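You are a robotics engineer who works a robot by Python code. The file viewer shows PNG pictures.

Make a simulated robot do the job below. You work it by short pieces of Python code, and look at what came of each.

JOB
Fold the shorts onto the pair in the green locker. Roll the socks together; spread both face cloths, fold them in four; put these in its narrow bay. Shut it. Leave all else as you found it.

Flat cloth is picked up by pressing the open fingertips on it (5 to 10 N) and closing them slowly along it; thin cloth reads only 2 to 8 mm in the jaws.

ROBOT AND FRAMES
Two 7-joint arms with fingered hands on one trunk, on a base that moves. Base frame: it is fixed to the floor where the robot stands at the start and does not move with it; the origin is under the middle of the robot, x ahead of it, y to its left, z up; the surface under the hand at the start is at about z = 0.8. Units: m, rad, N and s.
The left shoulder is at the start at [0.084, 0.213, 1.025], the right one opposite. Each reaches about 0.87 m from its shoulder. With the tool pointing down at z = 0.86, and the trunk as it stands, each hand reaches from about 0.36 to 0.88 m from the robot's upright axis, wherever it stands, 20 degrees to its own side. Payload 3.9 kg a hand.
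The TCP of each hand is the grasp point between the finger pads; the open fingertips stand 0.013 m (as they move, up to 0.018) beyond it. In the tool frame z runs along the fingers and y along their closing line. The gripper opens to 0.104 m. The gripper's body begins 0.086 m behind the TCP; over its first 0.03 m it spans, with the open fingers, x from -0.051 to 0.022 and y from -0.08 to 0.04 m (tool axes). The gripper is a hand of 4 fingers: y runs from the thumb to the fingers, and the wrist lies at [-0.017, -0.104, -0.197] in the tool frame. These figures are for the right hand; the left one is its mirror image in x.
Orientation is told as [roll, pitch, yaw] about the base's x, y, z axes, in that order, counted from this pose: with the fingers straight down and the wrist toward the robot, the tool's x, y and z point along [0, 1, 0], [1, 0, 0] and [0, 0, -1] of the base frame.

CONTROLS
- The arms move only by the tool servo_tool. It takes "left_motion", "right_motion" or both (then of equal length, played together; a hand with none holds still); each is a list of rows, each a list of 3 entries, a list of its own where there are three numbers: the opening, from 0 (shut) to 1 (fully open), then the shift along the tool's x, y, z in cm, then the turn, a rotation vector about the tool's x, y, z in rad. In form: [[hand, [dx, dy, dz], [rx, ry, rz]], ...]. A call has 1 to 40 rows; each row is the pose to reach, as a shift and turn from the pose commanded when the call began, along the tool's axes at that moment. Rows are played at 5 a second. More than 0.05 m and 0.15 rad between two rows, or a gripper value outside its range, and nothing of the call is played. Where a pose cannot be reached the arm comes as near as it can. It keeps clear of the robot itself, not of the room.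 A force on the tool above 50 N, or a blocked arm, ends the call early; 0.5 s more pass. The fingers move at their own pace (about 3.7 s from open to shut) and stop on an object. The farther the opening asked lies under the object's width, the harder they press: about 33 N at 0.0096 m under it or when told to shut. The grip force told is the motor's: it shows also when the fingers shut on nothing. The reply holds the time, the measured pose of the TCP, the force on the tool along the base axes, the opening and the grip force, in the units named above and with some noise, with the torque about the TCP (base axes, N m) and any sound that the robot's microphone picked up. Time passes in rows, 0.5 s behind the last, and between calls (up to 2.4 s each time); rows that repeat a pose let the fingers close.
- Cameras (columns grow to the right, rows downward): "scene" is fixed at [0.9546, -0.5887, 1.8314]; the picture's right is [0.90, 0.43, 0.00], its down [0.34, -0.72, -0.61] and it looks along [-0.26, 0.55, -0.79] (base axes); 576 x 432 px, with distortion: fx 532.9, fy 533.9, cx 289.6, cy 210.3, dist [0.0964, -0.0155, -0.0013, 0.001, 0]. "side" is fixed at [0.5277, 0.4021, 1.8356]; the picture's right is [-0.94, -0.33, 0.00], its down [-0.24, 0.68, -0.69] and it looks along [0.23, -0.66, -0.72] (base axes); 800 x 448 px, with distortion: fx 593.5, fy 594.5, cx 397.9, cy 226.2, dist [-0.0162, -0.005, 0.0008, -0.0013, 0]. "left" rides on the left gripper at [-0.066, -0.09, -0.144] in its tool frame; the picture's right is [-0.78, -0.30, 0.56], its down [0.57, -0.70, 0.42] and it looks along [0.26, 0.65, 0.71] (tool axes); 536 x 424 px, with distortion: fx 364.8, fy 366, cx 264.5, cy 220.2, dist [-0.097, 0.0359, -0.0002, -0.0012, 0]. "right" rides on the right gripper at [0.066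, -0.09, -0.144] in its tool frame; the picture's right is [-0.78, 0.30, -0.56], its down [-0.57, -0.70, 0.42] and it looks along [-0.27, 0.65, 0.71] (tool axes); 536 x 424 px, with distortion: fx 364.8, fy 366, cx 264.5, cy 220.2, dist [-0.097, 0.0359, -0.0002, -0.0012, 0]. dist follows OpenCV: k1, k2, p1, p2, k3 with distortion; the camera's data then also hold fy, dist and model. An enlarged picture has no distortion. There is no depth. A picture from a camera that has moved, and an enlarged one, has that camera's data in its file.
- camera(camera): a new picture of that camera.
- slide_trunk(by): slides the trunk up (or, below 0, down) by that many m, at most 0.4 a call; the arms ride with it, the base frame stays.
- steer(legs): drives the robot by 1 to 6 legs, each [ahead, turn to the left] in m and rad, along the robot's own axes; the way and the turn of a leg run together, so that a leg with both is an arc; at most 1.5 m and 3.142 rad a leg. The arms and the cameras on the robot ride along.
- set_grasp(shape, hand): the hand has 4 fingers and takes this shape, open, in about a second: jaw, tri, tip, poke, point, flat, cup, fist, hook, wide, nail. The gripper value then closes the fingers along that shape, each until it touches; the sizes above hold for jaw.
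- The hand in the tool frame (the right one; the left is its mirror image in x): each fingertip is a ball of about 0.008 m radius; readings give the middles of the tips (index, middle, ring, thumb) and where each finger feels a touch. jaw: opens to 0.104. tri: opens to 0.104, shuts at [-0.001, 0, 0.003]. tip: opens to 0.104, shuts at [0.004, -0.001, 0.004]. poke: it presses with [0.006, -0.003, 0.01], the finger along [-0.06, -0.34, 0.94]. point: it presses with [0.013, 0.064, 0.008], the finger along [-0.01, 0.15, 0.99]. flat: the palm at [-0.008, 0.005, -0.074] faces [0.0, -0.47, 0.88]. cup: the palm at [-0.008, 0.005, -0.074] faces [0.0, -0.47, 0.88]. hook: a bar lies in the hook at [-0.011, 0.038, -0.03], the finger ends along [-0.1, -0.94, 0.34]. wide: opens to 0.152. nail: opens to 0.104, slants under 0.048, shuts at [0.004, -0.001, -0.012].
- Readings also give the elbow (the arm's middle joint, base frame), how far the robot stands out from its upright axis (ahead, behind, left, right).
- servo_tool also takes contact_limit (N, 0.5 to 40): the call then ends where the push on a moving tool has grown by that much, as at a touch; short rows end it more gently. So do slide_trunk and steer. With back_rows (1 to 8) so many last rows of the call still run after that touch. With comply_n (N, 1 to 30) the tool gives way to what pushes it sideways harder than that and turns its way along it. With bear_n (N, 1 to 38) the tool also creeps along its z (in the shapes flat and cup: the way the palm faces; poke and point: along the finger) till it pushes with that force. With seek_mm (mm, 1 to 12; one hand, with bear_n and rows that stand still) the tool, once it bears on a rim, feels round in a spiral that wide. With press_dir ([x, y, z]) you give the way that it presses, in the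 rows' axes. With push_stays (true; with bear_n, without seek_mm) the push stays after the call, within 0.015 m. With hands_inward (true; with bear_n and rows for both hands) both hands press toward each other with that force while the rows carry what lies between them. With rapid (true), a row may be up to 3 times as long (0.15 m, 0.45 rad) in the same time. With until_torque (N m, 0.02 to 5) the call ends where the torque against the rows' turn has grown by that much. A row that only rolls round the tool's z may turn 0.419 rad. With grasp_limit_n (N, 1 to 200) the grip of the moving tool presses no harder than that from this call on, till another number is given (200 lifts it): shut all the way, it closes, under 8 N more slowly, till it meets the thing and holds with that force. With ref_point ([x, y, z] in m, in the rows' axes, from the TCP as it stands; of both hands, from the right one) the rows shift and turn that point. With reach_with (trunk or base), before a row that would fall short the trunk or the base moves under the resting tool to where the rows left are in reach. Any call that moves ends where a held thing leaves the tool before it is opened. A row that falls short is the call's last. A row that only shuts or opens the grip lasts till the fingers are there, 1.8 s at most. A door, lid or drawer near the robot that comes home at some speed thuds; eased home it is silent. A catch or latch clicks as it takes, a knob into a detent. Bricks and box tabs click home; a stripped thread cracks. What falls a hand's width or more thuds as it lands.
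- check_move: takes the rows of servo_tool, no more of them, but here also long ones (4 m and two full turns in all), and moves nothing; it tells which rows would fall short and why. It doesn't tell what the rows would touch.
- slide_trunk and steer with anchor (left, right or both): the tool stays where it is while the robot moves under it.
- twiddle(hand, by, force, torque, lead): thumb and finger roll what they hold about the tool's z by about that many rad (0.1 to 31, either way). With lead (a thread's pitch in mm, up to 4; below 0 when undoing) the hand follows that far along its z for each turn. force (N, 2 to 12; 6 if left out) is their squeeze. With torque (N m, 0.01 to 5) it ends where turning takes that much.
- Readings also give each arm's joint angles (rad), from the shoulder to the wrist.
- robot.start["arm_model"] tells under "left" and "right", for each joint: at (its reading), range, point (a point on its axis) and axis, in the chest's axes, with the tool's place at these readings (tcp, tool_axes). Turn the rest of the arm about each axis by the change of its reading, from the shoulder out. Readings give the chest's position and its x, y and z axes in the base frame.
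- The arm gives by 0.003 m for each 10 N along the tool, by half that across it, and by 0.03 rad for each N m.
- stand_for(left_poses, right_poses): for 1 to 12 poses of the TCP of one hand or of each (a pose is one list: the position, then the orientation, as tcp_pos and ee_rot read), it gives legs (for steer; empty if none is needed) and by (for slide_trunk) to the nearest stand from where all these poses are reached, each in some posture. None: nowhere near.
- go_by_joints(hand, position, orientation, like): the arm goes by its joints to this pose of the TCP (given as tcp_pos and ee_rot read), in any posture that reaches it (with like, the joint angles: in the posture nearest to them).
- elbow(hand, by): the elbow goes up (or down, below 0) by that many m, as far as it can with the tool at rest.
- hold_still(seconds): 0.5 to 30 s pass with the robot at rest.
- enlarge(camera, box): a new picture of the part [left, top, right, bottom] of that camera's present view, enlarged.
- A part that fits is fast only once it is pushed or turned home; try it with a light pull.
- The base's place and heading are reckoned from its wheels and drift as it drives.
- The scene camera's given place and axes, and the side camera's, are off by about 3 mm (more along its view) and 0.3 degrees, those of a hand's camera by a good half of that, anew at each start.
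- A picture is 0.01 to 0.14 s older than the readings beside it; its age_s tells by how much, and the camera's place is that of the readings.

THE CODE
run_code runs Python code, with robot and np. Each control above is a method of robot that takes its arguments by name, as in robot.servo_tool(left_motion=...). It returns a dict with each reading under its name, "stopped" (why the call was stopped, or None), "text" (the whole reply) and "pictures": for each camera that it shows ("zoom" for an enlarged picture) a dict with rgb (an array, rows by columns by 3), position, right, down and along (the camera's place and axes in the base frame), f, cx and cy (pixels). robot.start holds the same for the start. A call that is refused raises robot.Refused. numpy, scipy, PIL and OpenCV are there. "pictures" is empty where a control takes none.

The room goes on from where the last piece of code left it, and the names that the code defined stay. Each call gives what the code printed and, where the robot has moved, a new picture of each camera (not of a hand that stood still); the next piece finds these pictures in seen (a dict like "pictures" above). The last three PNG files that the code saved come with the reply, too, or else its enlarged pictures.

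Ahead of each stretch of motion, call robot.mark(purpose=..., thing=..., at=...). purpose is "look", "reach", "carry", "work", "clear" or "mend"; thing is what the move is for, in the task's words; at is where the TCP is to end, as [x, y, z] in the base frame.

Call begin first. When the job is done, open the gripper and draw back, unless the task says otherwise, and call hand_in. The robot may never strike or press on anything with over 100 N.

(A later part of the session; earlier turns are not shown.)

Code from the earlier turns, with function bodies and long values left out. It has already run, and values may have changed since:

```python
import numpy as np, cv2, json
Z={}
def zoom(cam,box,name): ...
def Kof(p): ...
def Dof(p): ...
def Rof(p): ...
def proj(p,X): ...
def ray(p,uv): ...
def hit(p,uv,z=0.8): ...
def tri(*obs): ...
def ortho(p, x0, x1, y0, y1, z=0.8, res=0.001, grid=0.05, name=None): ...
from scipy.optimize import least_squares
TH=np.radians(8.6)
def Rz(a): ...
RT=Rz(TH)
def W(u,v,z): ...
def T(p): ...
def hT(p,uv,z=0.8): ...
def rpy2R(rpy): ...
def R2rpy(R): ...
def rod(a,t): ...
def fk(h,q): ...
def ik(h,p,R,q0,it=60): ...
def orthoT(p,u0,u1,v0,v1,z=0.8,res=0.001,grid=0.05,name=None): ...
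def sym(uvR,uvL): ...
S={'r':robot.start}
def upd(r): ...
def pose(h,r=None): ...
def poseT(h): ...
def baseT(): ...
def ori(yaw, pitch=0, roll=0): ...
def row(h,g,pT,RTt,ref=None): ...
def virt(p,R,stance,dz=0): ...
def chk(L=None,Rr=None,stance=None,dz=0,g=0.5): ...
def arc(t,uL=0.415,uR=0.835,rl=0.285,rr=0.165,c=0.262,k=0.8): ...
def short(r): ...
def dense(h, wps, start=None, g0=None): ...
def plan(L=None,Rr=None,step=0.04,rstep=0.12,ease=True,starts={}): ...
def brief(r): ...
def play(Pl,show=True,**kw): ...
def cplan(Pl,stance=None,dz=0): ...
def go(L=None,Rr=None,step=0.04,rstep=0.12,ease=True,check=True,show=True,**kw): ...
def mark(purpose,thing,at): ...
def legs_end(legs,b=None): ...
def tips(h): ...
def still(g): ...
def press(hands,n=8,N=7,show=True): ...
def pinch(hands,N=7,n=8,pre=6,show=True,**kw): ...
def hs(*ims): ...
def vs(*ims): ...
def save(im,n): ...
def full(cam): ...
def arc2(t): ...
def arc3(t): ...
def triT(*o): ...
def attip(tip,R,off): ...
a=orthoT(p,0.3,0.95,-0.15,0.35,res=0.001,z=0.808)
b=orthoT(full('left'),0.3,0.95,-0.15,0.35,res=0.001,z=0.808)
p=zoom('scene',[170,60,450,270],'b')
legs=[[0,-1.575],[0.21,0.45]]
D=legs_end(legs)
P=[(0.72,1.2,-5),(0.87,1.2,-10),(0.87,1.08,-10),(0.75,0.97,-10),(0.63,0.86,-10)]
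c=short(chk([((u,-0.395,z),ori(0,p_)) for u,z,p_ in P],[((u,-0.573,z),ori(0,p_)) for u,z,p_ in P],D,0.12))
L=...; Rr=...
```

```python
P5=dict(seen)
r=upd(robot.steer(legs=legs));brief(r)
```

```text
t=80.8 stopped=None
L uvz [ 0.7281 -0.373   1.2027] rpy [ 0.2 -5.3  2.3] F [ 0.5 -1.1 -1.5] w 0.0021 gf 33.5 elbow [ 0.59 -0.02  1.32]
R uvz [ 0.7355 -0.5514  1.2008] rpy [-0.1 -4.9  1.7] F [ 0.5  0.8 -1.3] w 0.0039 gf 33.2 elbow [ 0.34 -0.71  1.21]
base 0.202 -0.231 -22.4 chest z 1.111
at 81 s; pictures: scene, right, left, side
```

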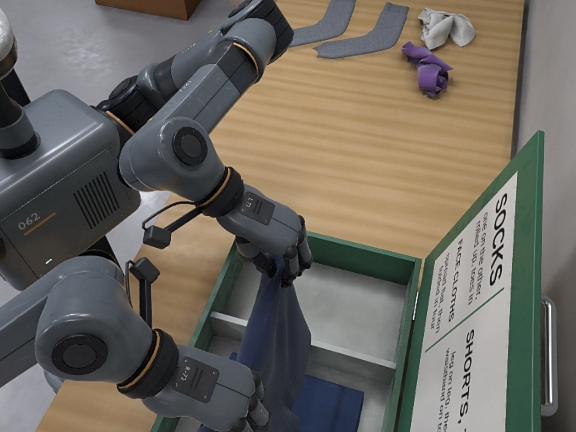

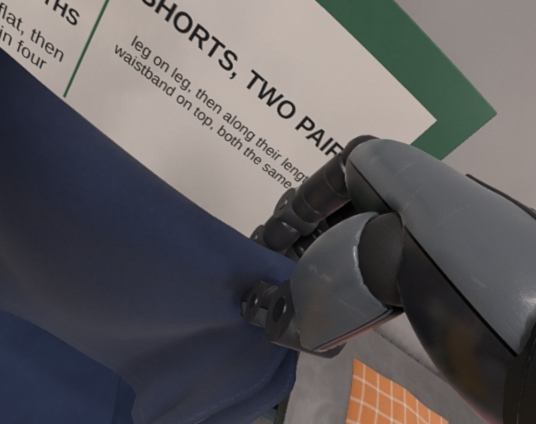

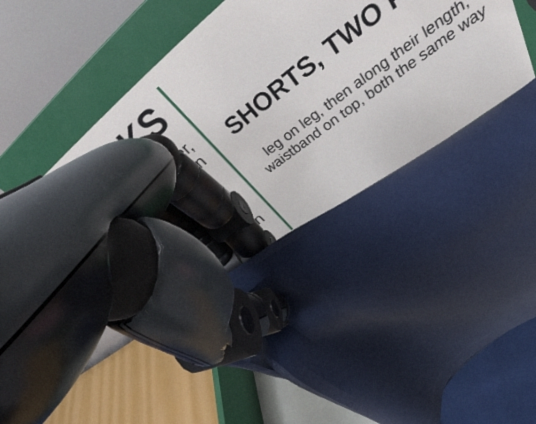

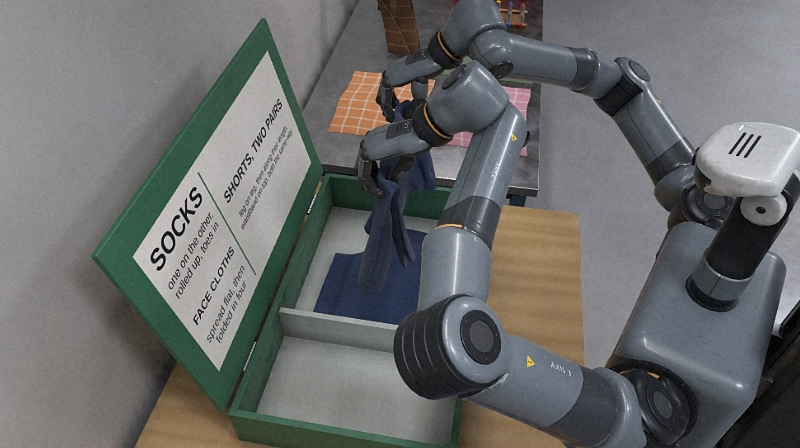

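```python
def overlay(p,pts,name=None,col=(255,0,0)):
    im=np.ascontiguousarray(p['rgb']).copy()
    for uv in proj(p,[W(*q) for q in pts]):
        cv2.circle(im,(int(round(uv[0])),int(round(uv[1]))),3,col,1)
    if name: save(im,name)
    return im
tp=list(tips('left'))+list(tips('right'))
overlay(zoom('side',[300,60,480,320],'a'),tp,'a')
overlay(zoom('scene',[190,220,400,432],'b'),tp,'b')
print(S['r']['left_fingertips'],S['r']['right_fingertips'])
print(proj(seen['right'],W(1.0357,-0.7045,1.2887)))
```

```text
[[-0.0081, 0.0115, 0.0049], [0.0108, 0.0124, 0.0047], [0.0301, 0.0023, -0.0013], [0.0014, -0.0061, 0.0009]] [[0.0085, 0.0113, 0.0036], [-0.0115, 0.0142, 0.0049], [-0.0293, 0.0062, 0.0004], [-0.0005, -0.0065, 0.0012]]
[[495.1218 117.4239]]
at 84 s; pictures: a.png, b.png
```

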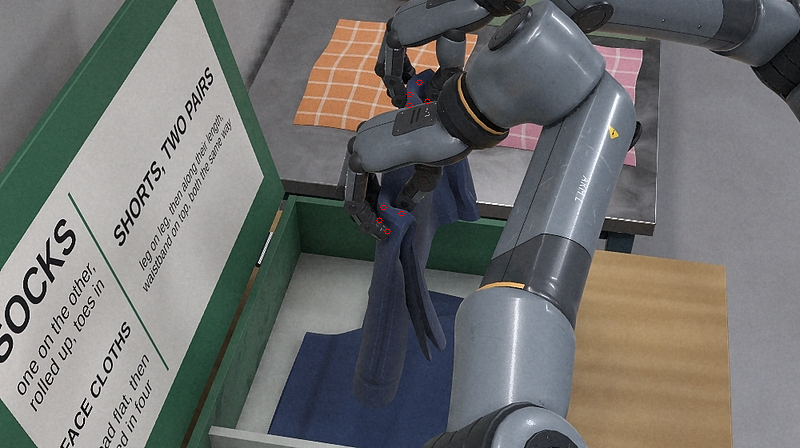

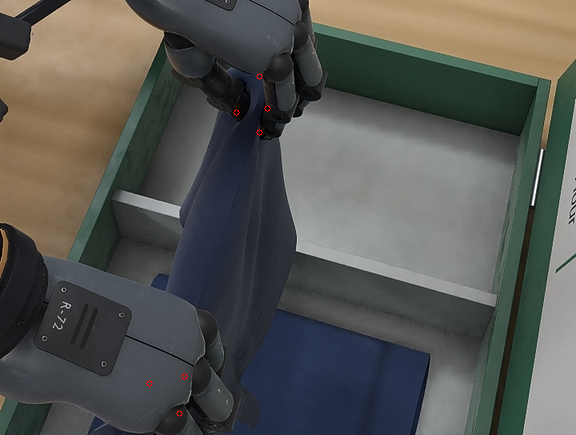

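```python
P=[(0.83,1.19,-8),(0.885,1.12,-10),(0.89,1.07,-10),(0.882,1.04,-10),(0.85,1.008,-10),(0.79,0.968,-8),(0.73,0.925,-4)]
mark('carry','shorts',(0.66,-0.394,0.855))
go([((u,-0.394,z),ori(0,p_),0) for u,z,p_ in P],[((u,-0.573,z),ori(0,p_),0) for u,z,p_ in P],step=0.022)
zoom('side',[270,160,510,360],'a');
```

```text
t=89.5 stopped=None
L uvz [ 0.7306 -0.3935  0.9242] rpy [-0.2 -3.8  0.2] F [ 0.4 -0.3 -0.4] w 0.0021 gf 32.8 elbow [ 0.65 -0.04  1.21]
R uvz [ 0.7304 -0.5729  0.925 ] rpy [ 0.  -4.1 -0.1] F [ 0.5  0.6 -0.8] w 0.0036 gf 32.8 elbow [ 0.3  -0.74  1.1 ]
base 0.202 -0.231 -22.4 chest z 1.112
left joints allow a turn about the tool's z of: [1.396, -1.047]
right joints allow a turn about the tool's z of: [0.524, -3.316]
at 90 s; pictures: scene, right, left, side, a.png
```

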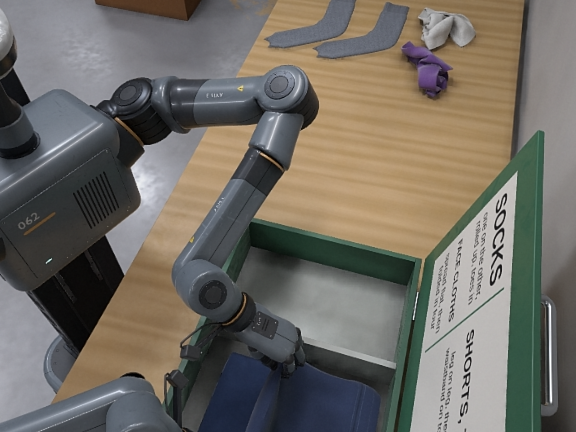

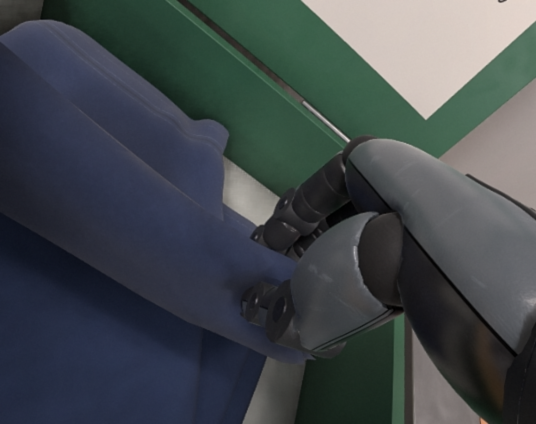

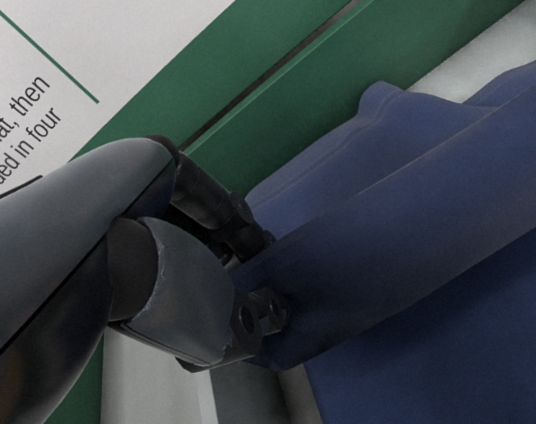

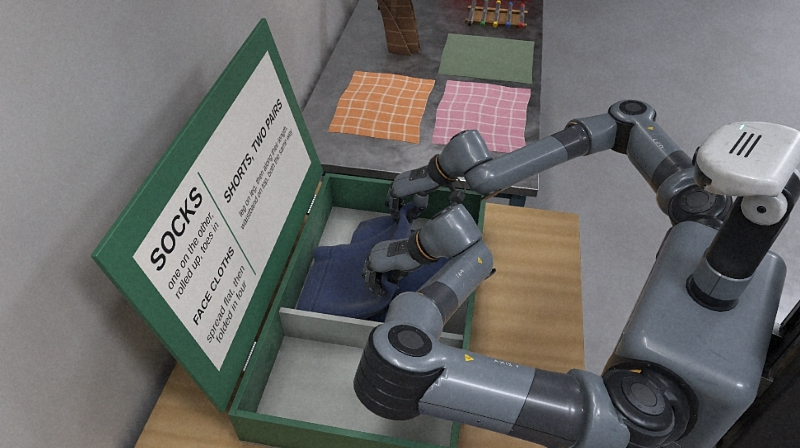

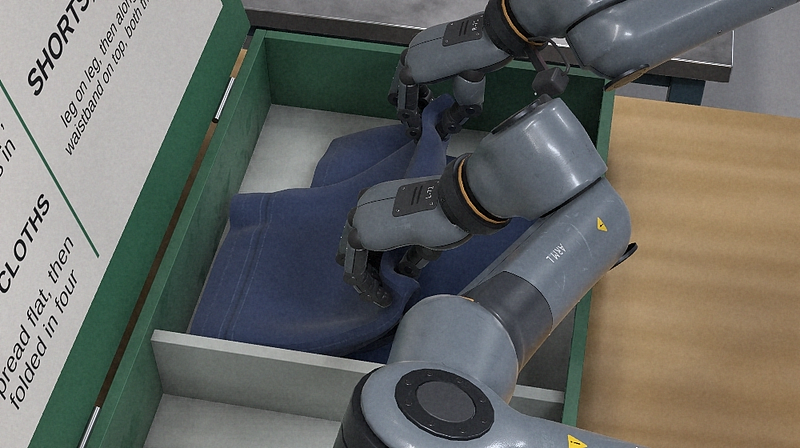

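```python
P=[(0.69,0.893,0),(0.662,0.87,2),(0.652,0.861,2)]
go([((u,-0.394,z),ori(0,p_),0) for u,z,p_ in P],[((u,-0.573,z),ori(0,p_),0) for u,z,p_ in P],step=0.014)
zoom('side',[270,160,510,360],'a');
b=zoom('scene',[190,290,400,432],'b')
save(hs(orthoT(Z['a'],0.5,1.0,-0.75,-0.25,z=0.84),orthoT(b,0.5,1.0,-0.75,-0.25,z=0.84)),'c')
```

```text
t=91.8 stopped=None
L uvz [ 0.652  -0.3939  0.8606] rpy [ 0.1  1.7 -0.1] F [ 0.9 -0.4  0.1] w 0.0021 gf 33.3 elbow [ 0.65 -0.06  1.18]
R uvz [ 0.6527 -0.5732  0.8614] rpy [0.  2.1 0.2] F [1.1 0.2 0.2] w 0.0036 gf 32.6 elbow [ 0.25 -0.76  1.1 ]
base 0.202 -0.231 -22.4 chest z 1.111
left joints allow a turn about the tool's z of: [1.396, -0.873]
right joints allow a turn about the tool's z of: [0.524, -3.665]
at 92 s; pictures: scene, right, left, side, a.png, b.png, c.png
```

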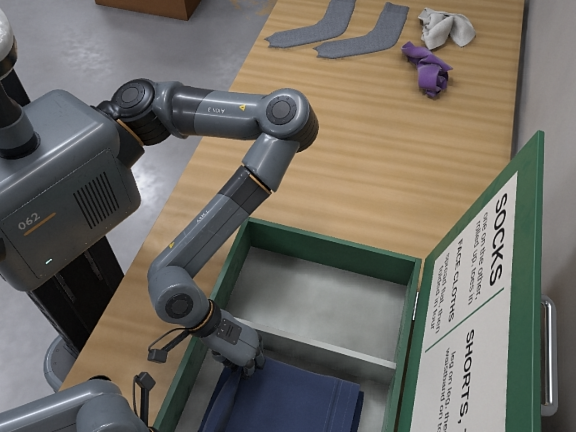

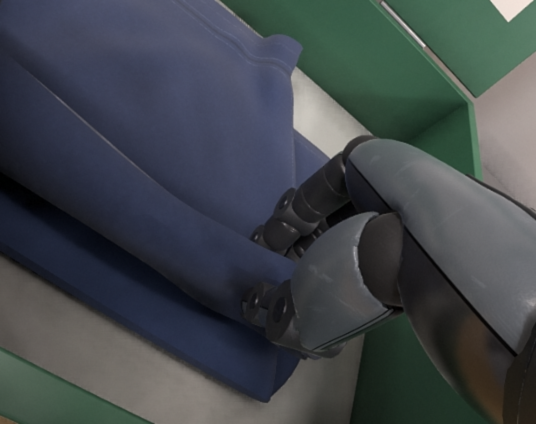

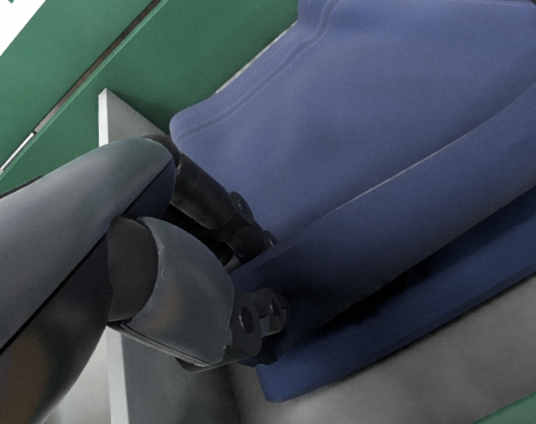

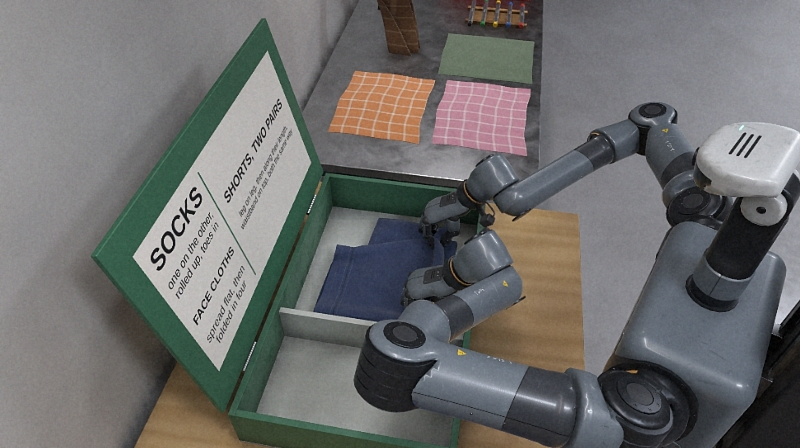

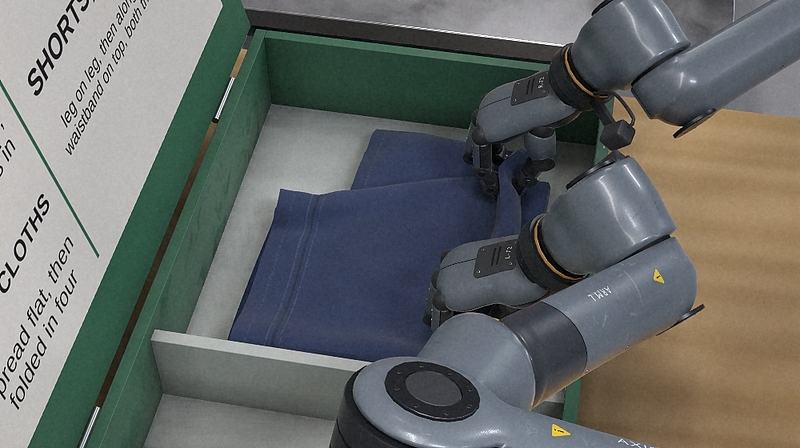

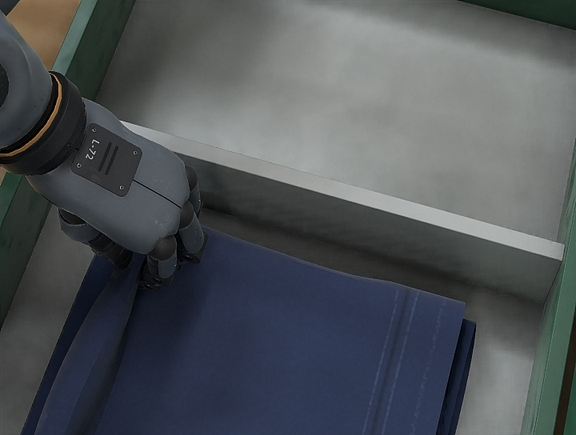

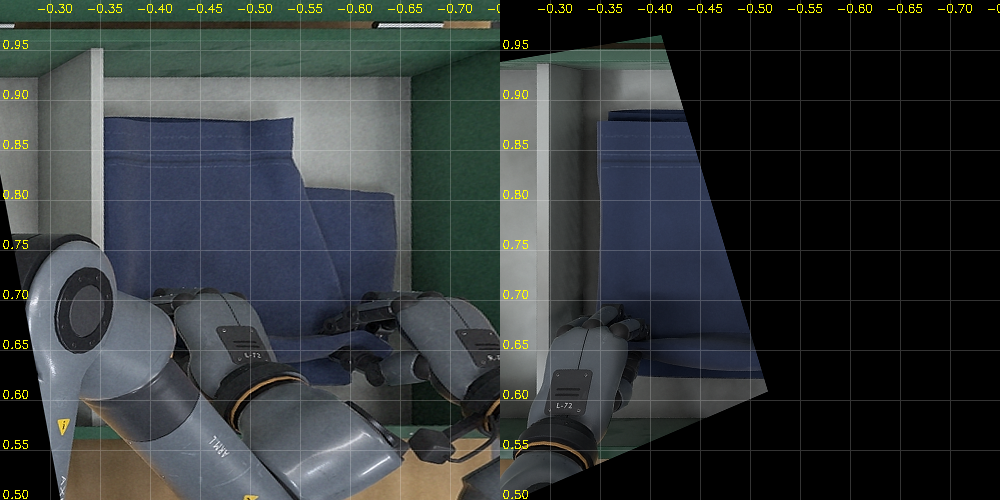

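```python
mark('clear','shorts',(0.648,-0.394,0.868))
P=[(0.652,0.861,2,0.15),(0.651,0.862,6,0.3),(0.65,0.864,10,0.42),(0.648,0.866,14,0.42),(0.648,0.866,14,0.42)]
Pl={'left':[(np.array((u,-0.394,z)),ori(0,p_),g) for u,z,p_,g in P],'right':[(np.array((u,-0.573,z)),ori(0,p_),g) for u,z,p_,g in P]}
c=cplan(Pl);print(c)
if not c: play(Pl)
zoom('side',[330,190,500,340],'a');
```

```text
t=93.2 stopped=None
L uvz [ 0.6483 -0.3939  0.866 ] rpy [-0.  14.  -0.2] F [ 0.2 -0.2 -0.2] w 0.0441 gf 0.0 elbow [ 0.65 -0.04  1.18]
R uvz [ 0.6471 -0.5725  0.8654] rpy [-0.2 14.1  0.2] F [ 0.4 -0.1  0.3] w 0.0450 gf 0.1 elbow [ 0.28 -0.75  1.11]
base 0.202 -0.231 -22.4 chest z 1.112
left joints allow a turn about the tool's z of: [4.538, -1.047]
right joints allow a turn about the tool's z of: [0.524, -3.316]
at 93 s; pictures: scene, right, left, side, a.png
```

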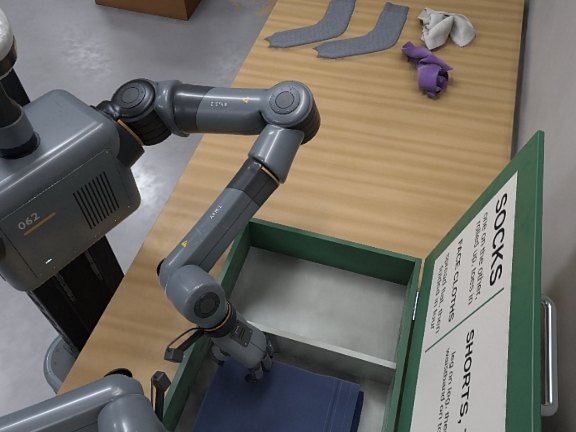

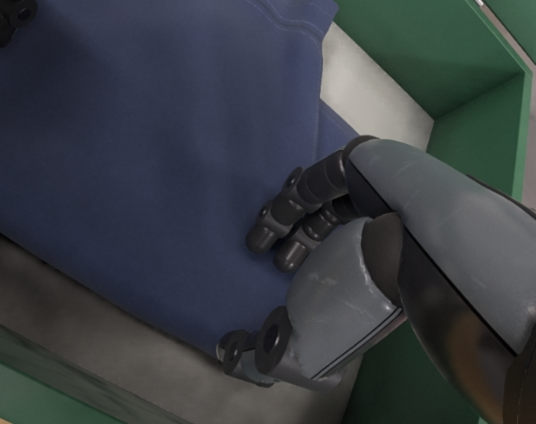

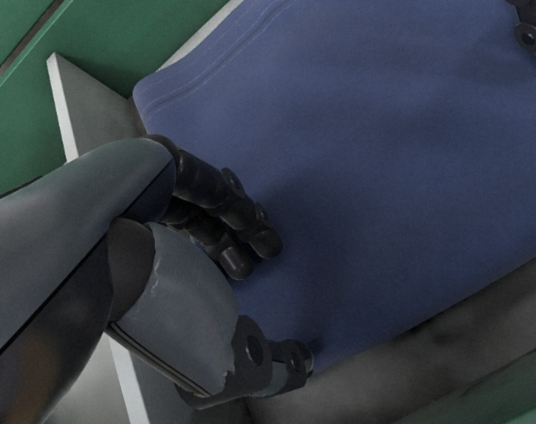

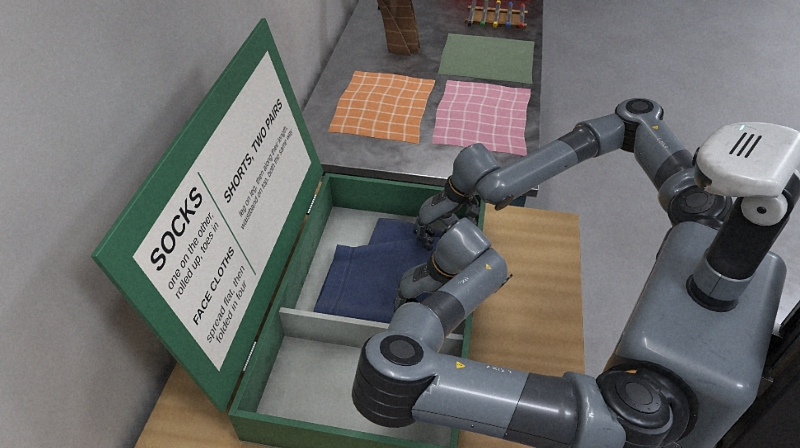

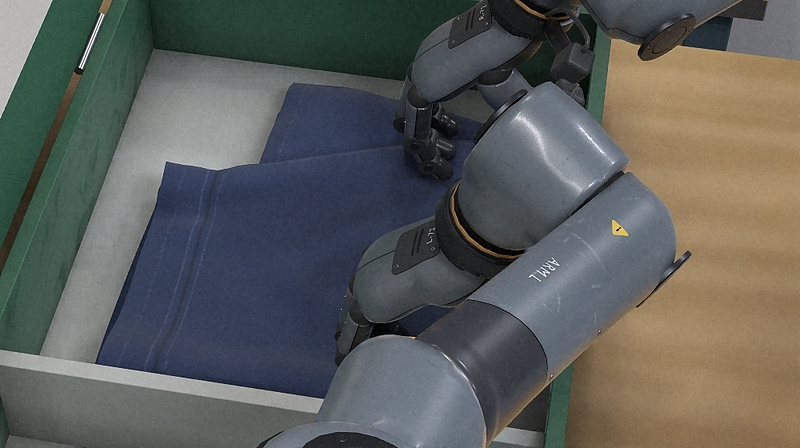

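```python
b=baseT()
def rob(x,y,z,yaw=0,pitch=0,b=None):
    b=baseT() if b is None else b
    return Rz(b[2])@np.array([x,y,z])+[b[0],b[1],0],ori(np.degrees(b[2])+yaw,pitch)
pl,Rl=rob(0.58,0.2,1.1);pr,Rq=rob(0.52,-0.12,1.1)
mark('clear','shorts',pl)
go([((0.652,-0.394,0.92),ori(0,12),0.45),((0.68,-0.37,1.03),ori(-8,5),0.5),(pl,Rl,0.5)],[((0.652,-0.573,0.92),ori(0,12),0.45),((0.65,-0.565,1.03),ori(-8,5),0.5),(pr,Rq,0.5)])
sz=zoom('scene',[250,0,490,110],'c')
a=orthoT(sz,0.3,1.05,0.5,1.1,z=0.803);b_=orthoT(P5['right'],0.3,1.05,0.5,1.1,z=0.803)
save(hs(a,b_),'a')
```

```text
t=96.0 stopped=None
L uvz [ 0.8148 -0.2663  1.0998] rpy [  0.1   0.  -22.2] F [0.3 0.1 0.1] w 0.0507 gf 0.0 elbow [0.58 0.1  1.24]
R uvz [ 0.6372 -0.5402  1.0998] rpy [  0.2   0.1 -22.6] F [ 0.3  0.2 -0.1] w 0.0510 gf 0.1 elbow [ 0.28 -0.74  1.2 ]
base 0.202 -0.231 -22.4 chest z 1.112
left joints allow a turn about the tool's z of: [2.443, -2.443]
right joints allow a turn about the tool's z of: [2.443, -3.665]
at 96 s; pictures: scene, right, left, side, c.png, a.png
```

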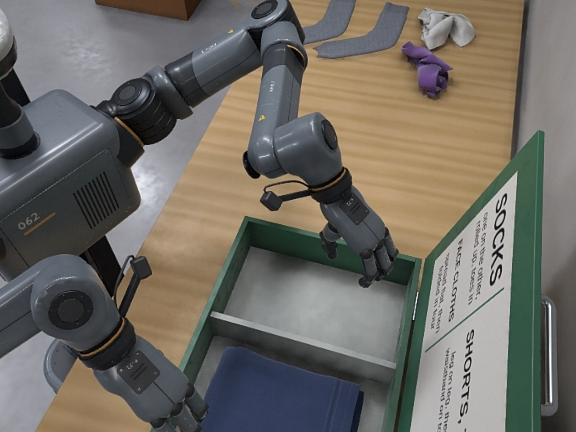

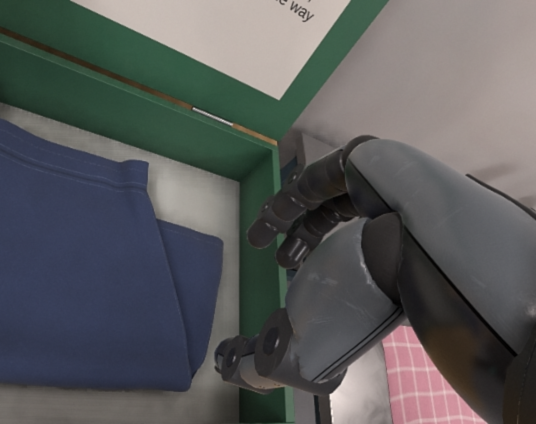

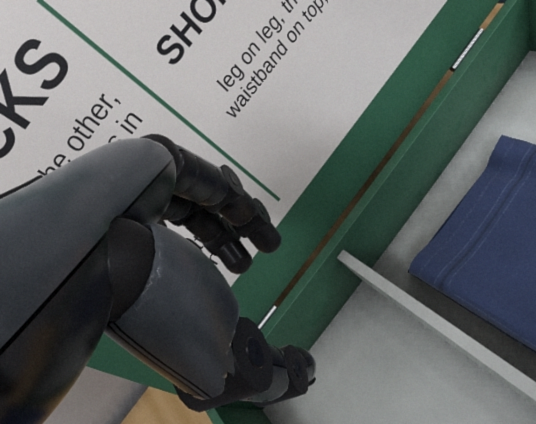

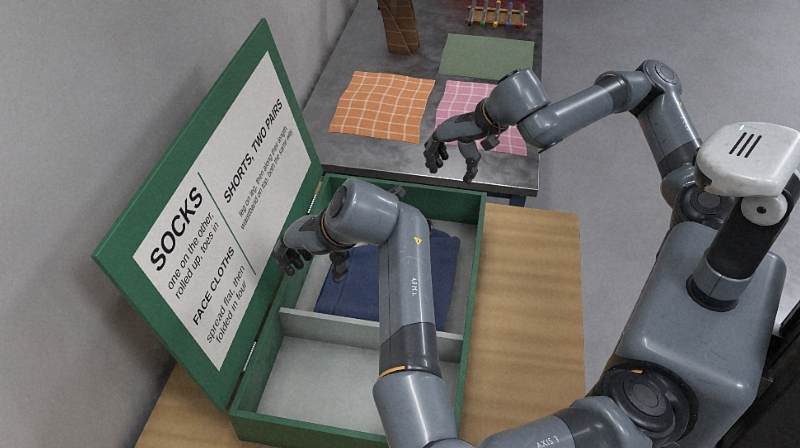

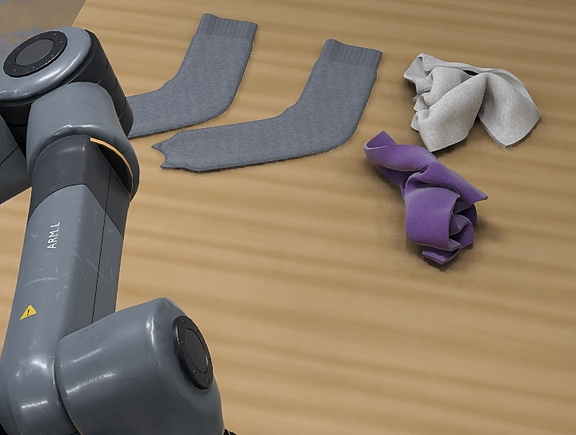

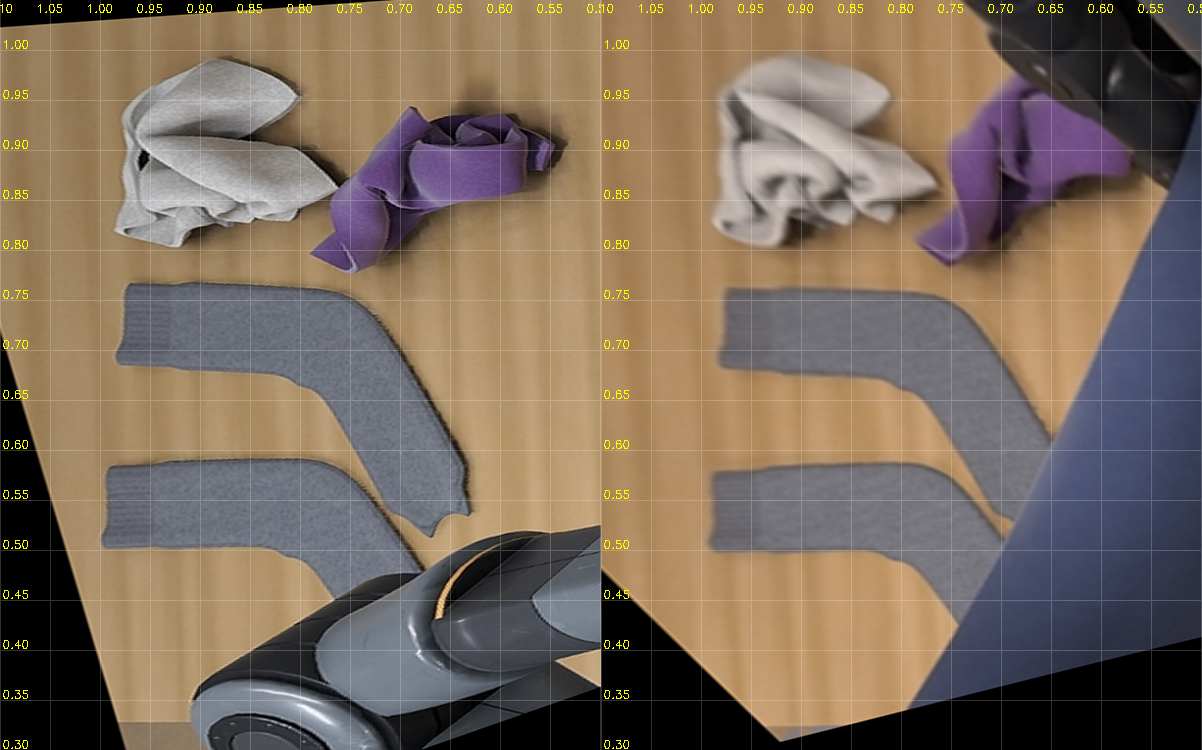

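```python
for E in[(0.02,0.6,10),(0.02,0.6,20),(0.0,0.68,5),(0.05,0.55,25)]:
  for yr in(120,-60):
    L=[((0.72,0.95,0.92),ori(0)),((0.725,0.95,0.815),ori(0)),((0.63,0.96,0.92),ori(0)),((0.543,0.965,0.82),ori(0))]
    Rr=[((0.565,0.68,0.92),ori(yr)),((0.565,0.68,0.815),ori(yr)),((0.48,0.68,0.92),ori(yr+5)),((0.405,0.685,0.82),ori(yr+7))]
    print(E,yr,short(chk(L,Rr,E)))
  for y in(60,90):
    Rr=[((0.41,0.68,0.9),ori(37)),((0.41,0.68,0.82),ori(37)),((0.55,0.45,0.85),ori(y)),((0.55,0.45,0.84),ori(y,-35)),((0.55,0.45,0.84),ori(y,10)),((0.55,0.45,0.84),ori(y,55))]
    print('  roll',y,short(chk([(np.array((0.6,1.0,1.0)),ori(0))]*6,Rr,E)))
```

```text
(0.02, 0.6, 10) 120 
(0.02, 0.6, 10) -60 R:row 4 (row 4: the arm would meet the robot's body; short by 0.017 m and 0.0 rad; another posture of the arm re
  roll 60 
  roll 90 
(0.02, 0.6, 20) 120 
(0.02, 0.6, 20) -60 R:row 4 (row 4: the arm would meet the robot's body; short by 0.025 m and 0.0 rad; another posture of the arm re
  roll 60 R:row 1 (row 1: joint 4, 6 at its end (1 is at the shoulder); short by 0.098 m and 0.105 rad; another posture of
  roll 90 R:row 1 (row 1: joint 4, 6 at its end (1 is at the shoulder); short by 0.098 m and 0.105 rad; another posture of
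(0.0, 0.68, 5) 120 
(0.0, 0.68, 5) -60 
  roll 60 
  roll 90 
(0.05, 0.55, 25) 120 
(0.05, 0.55, 25) -60 R:row 4 (row 4: the arm would meet the robot's body; short by 0.043 m and 0.017 rad; another posture of the arm 
  roll 60 R:row 1, 2, 3, 4, 5 (row 1: joint 4, 6 at its end (1 is at the shoulder); short by 0.117 m and 0.087 rad; anothe
  roll 90 R:row 1, 2, 3, 4, 5 (row 1: joint 4, 6 at its end (1 is at the shoulder); short by 0.117 m and 0.087 rad; anothe
at 96 s; pictures: scene, side
```

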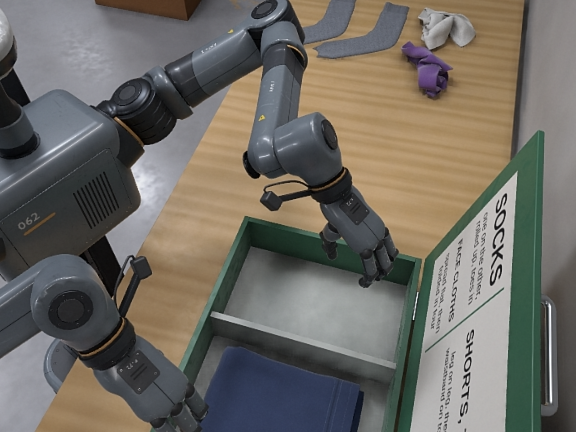

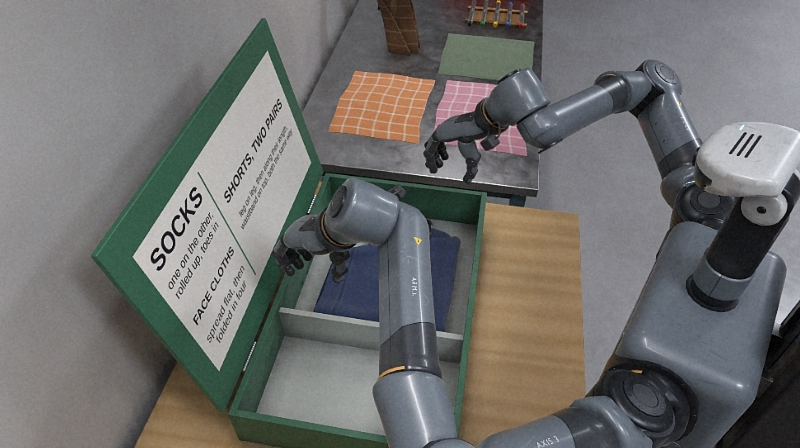

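```python
def route(back,E):
    b1=legs_end([[-back,0]]);d=np.array(E[:2])-b1[:2];a=np.degrees(np.arctan2(d[1],d[0]))
    return ([[-back,0]] if back else [])+[[0,float(np.radians(a-b1[2]))],[float(np.hypot(*d)),0],[0,float(np.radians(E[2]-a))]]
legs=route(0.22,(0.03,0.62,6));print(legs,legs_end(legs))
mark('reach','socks',(0.725,0.95,0.815))
r=upd(robot.steer(legs=legs));brief(r)
```

```text
[[-0.22, 0], [0, 1.9195374380151335], [0.7680569602770609, 0], [0, -1.4247193672239613]] (np.float64(0.029999999999999978), np.float64(0.6199999999999999), np.float64(6.000000000000009))
t=109.5 stopped=None
L uvz [0.5604 0.8624 1.0994] rpy [-0.   0.2  6.6] F [-0.1 -0.5  0.4] w 0.0507 gf 0.1 elbow [0.17 1.07 1.24]
R uvz [0.5385 0.5367 1.1003] rpy [0.2 0.2 6.5] F [-0.3  0.2  0.1] w 0.0513 gf 0.0 elbow [0.32 0.19 1.2 ]
base 0.008 0.593 6.5 chest z 1.112
at 109 s; pictures: scene, right, left, side
```

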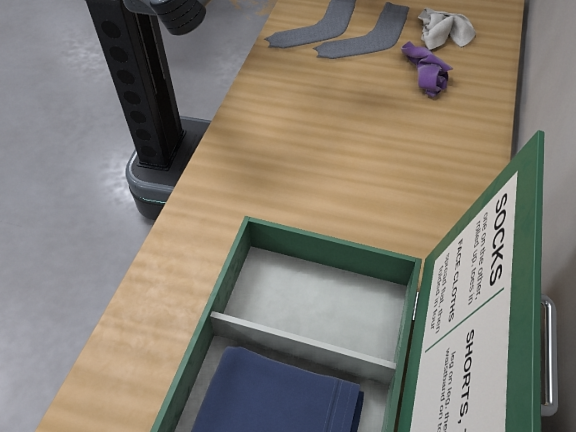

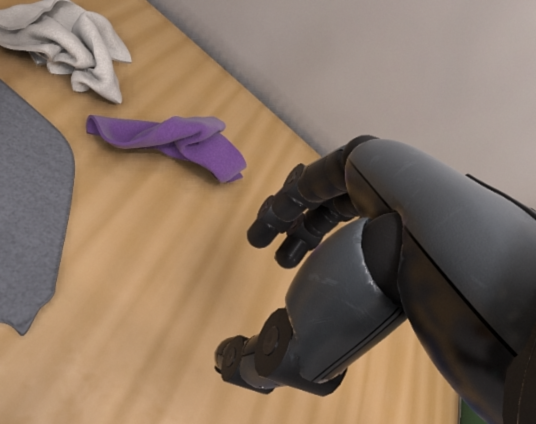

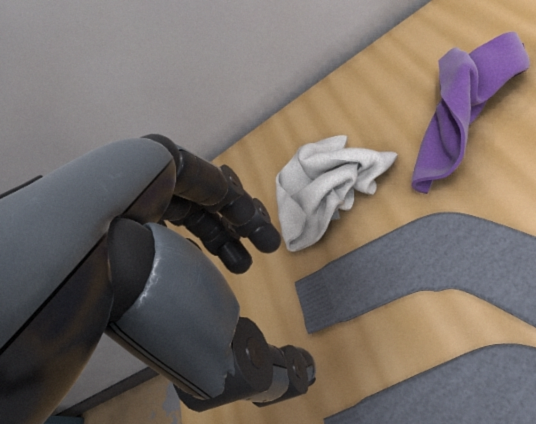

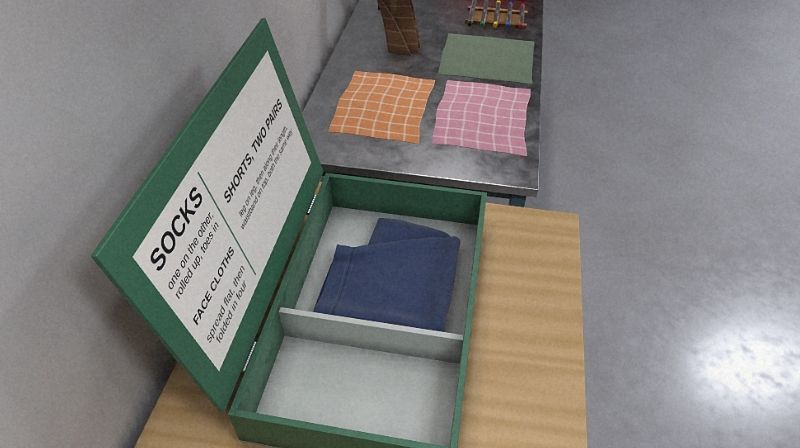

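```python
P6=dict(seen)
sz=zoom('scene',[250,0,490,110],'c')
a=orthoT(sz,0.3,1.05,0.55,1.05,z=0.803);b_=orthoT(P6['left'],0.3,1.05,0.55,1.05,z=0.803);c_=orthoT(P6['right'],0.3,1.05,0.55,1.05,z=0.803)
save(hs(a,b_,c_),'a')
zoom('side',[290,200,480,345],'b');
```

```text
at 109 s; pictures: c.png, a.png, b.png
```

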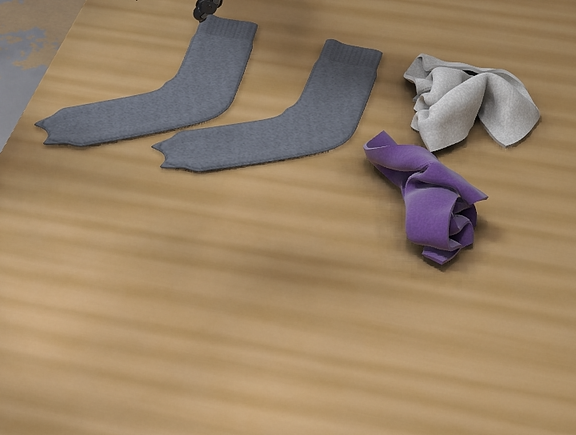

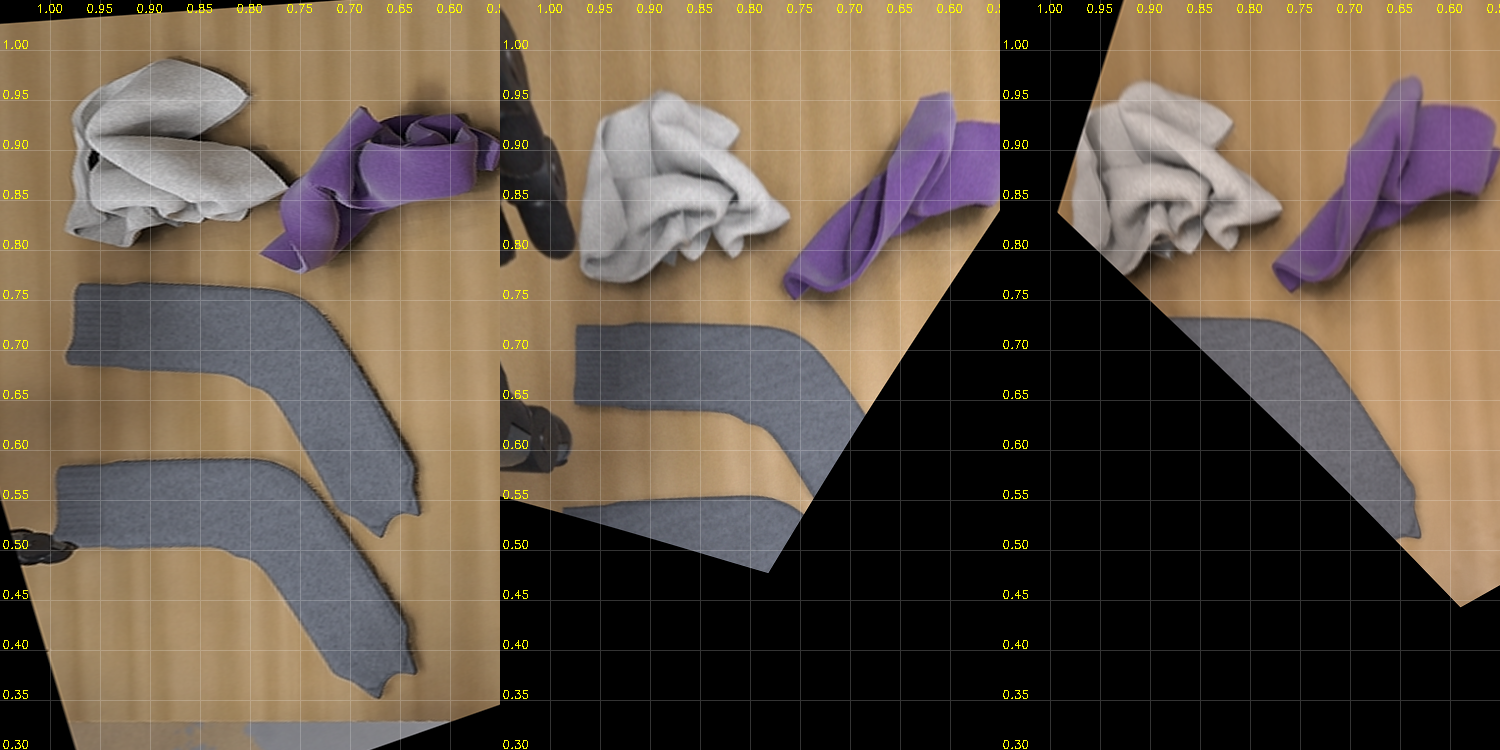

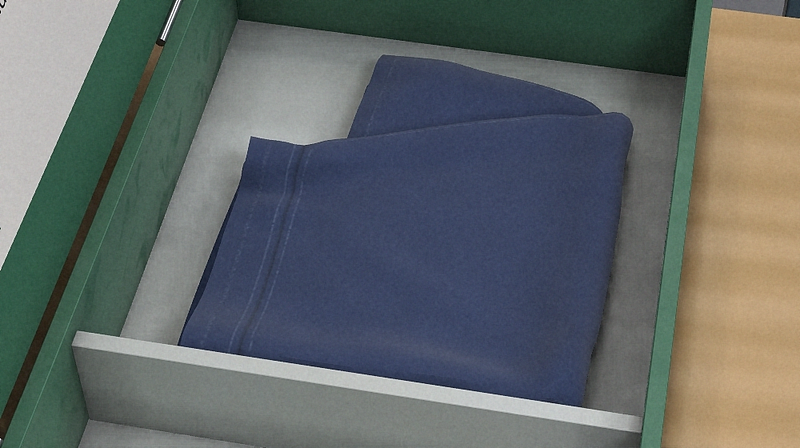

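```python
from scipy.ndimage import distance_transform_edt, map_coordinates, binary_erosion
CORR={'left':np.zeros(3),'right':np.zeros(3)}   # table frame: world = Rz(a)*odom + (du,dv)
def cT(h,p): c=CORR[h];return Rz(c[2])@np.array(p,float)+[c[0],c[1],0]
def poseT(h):
    p,R=pose(h);return cT(h,T(p)),Rz(CORR[h][2])@RT.T@R
def baseT():
    x,y,a=S['r']['robot x, y, heading'];c=(CORR['left']+CORR['right'])/2;p=Rz(c[2])@T([x,y,0])+[c[0],c[1],0];return np.array([p[0],p[1],a-TH+c[2]])
def fix(p,h):
    q=dict(p);q['position']=RT@cT(h,T(p['position']))
    for k in('right','down','along'):q[k]=Rz(CORR[h][2])@np.array(p[k])
    return q
def cam(c,box=None,name=None):
    p=robot.camera(camera=c)['pictures'][c] if box is None else robot.enlarge(camera=c,box=box)['pictures']['zoom']
    if c in CORR:p=fix(p,c)
    if name: save(p['rgb'],name);Z[name]=p
    return p
def mark(purpose,thing,at):
    c=(CORR['left']+CORR['right'])/2;q=Rz(-c[2])@(np.array(at,float)-[c[0],c[1],0])
    robot.mark(purpose=purpose,thing=thing,at=[round(float(x),3) for x in W(*q)])
def brief(r):
    out=['t=%.1f stopped=%s'%(r['time'],r['stopped'])]
    for h in('left','right'):
        p,R=poseT(h);e=np.degrees(R2rpy(R))
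        out.append('%s uvz %s rpy %s F %s w %.4f gf %.1f elbow %s'%(h[0].upper(),p.round(4),e.round(1),T(r[h+'_wrist_force']).round(1),r[h+'_width'],r[h+'_gripper_force'],cT(h,T(r[h+'_elbow'])).round(2)))
    b=baseT();out.append('base %.3f %.3f %.1f chest z %.3f'%(b[0],b[1],np.degrees(b[2]),r['chest position'][2]))
    known=('time','left_','right_','trunk travel','robot x','stands out','chest ','left joints','right joints')
    out+=[l for l in r['text'].split('\n') if not l.startswith(known) or 'touch' in l]
    print('\n'.join(out))
def sockmask(im):
    f=cv2.GaussianBlur(im,(0,0),1.5).astype(float);return (f[...,2]>f[...,0]-8)&(f.sum(2)>60)
def edgepts(im,u1,v1,res,keep):
    m=sockmask(im);valid=binary_erosion(im.sum(2)>0,iterations=6)
    e=m&~binary_erosion(m)&valid;r,c=np.nonzero(e);P=np.stack([u1-r*res,v1-c*res],1);return P[keep(P)]
m=sockmask(a);sd=distance_transform_edt(~m)-distance_transform_edt(m)+1
def reg(P,x0):
    def f(x):
        Q=P@Rz(x[2])[:2,:2].T+x[:2];return map_coordinates(sd,[(1.05-Q[:,0])/0.001,(1.05-Q[:,1])/0.001],order=1,mode='nearest')
    r=least_squares(f,x0,loss='soft_l1',x_scale=[.01,.01,.02],diff_step=None);return r.x,np.abs(r.fun).mean()
Pl_=edgepts(b_,1.05,1.05,0.001,lambda P:(P[:,0]<0.74)&(P[:,1]<0.977)&(P[:,0]>0.52))
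Pr_=edgepts(c_,1.05,1.05,0.001,lambda P:(P[:,0]<0.74)&(P[:,1]>0.6))
xl,e=reg(Pl_,[0.035,0,0]);print(xl,e,np.degrees(xl[2]))
xr,e=reg(Pr_,[0.03,0,0]);print(xr,e,np.degrees(xr[2]))
xb,e=reg(np.vstack([Pl_,Pr_]),[0.03,0,0]);print(xb,e,np.degrees(xb[2]))
for x in(xl,xr,xb):print([ (Rz(x[2])[:2,:2]@q+x[:2]-q).round(4) for q in(np.array([0.68,0.95]),np.array([0.55,0.68]),np.array([0.55,0.4]))])
```

```text
[ 0.021   0.0123 -0.0207] 0.961890538409477 -1.1849773064317504
[-0.0085  0.0275 -0.0503] 0.45550546923412744 -2.8811962679747634
[ 0.0172  0.0155 -0.0249] 1.6898063343561558 -1.426662768286686
[array([ 0.0405, -0.0019]), array([0.035 , 0.0008]), array([0.0292, 0.0009])]
[array([ 0.0383, -0.0078]), array([ 0.0249, -0.001 ]), array([ 0.0109, -0.0006])]
[array([ 0.0407, -0.0017]), array([0.034 , 0.0016]), array([0.027 , 0.0017])]
at 109 s; pictures: none, as the robot has not moved
```

```python
def corr_from(q,off,a): 
    q=np.array(q);return np.r_[q+off-Rz(a)[:2,:2]@q,a]
CORR['left']=xl.copy();CORR['right']=corr_from([0.6,0.7],[0.029,0],np.radians(-1.4))
def rigid(A,B):
    A=np.array(A);B=np.array(B);a0=A.mean(0);b0=B.mean(0);H=(A-a0).T@(B-b0);an=np.arctan2(H[0,1]-H[1,0],H[0,0]+H[1,1])
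    return an,(lambda p:Rz(an)[:2,:2]@(np.array(p)-a0)+b0)
an,AB=rigid([(0.536,0.63),(0.514,0.668),(0.766,0.972),(0.687,0.985)],[(0.378,0.633),(0.353,0.671),(0.583,0.991),(0.504,0.998)])
gl=np.array([0.727,0.948]);gr=np.array([0.563,0.673]);print(np.degrees(an),AB(gl),AB(gr))
mark('reach','socks',(*gl,0.815))
go([((0.69,0.93,0.97),ori(0),0.45),((*gl,0.865),ori(-2),0.45)],[((0.575,0.63,0.98),ori(90),0.45),((*gr,0.865),ori(121.5),0.45)],rstep=0.14)
pl=cam('left');pr=cam('right');sz=cam('scene',[250,0,490,110])
def drawtips(im,h,u1,v1,res=0.001):
    for q in tips(h):cv2.circle(im,(int((v1-q[1])/res),int((u1-q[0])/res)),int(0.008/res),(255,0,0),1)
    return im
save(hs(drawtips(orthoT(pl,0.45,0.9,0.55,1.05,z=0.803),'left',0.9,1.05),drawtips(orthoT(pr,0.45,0.9,0.55,1.05,z=0.805),'right',0.9,1.05),orthoT(sz,0.45,0.9,0.55,1.05,z=0.803)),'a')
```

```text
3.987348359261669 [0.5462 0.9642] [0.4017 0.6785]
t=113.9 stopped=None
L uvz [0.7265 0.9475 0.8659] rpy [ 0.1  0.2 -1.6] F [ 0.1 -0.5  0. ] w 0.0477 gf 0.1 elbow [0.29 1.06 1.15]
R uvz [0.5637 0.6738 0.8657] rpy [ -0.2   0.  121.4] F [-0.5  0.7  0. ] w 0.0477 gf 0.0 elbow [0.41 0.31 1.06]
base 0.038 0.606 5.2 chest z 1.114
at 114 s; pictures: scene, right, left, side, a.png
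```

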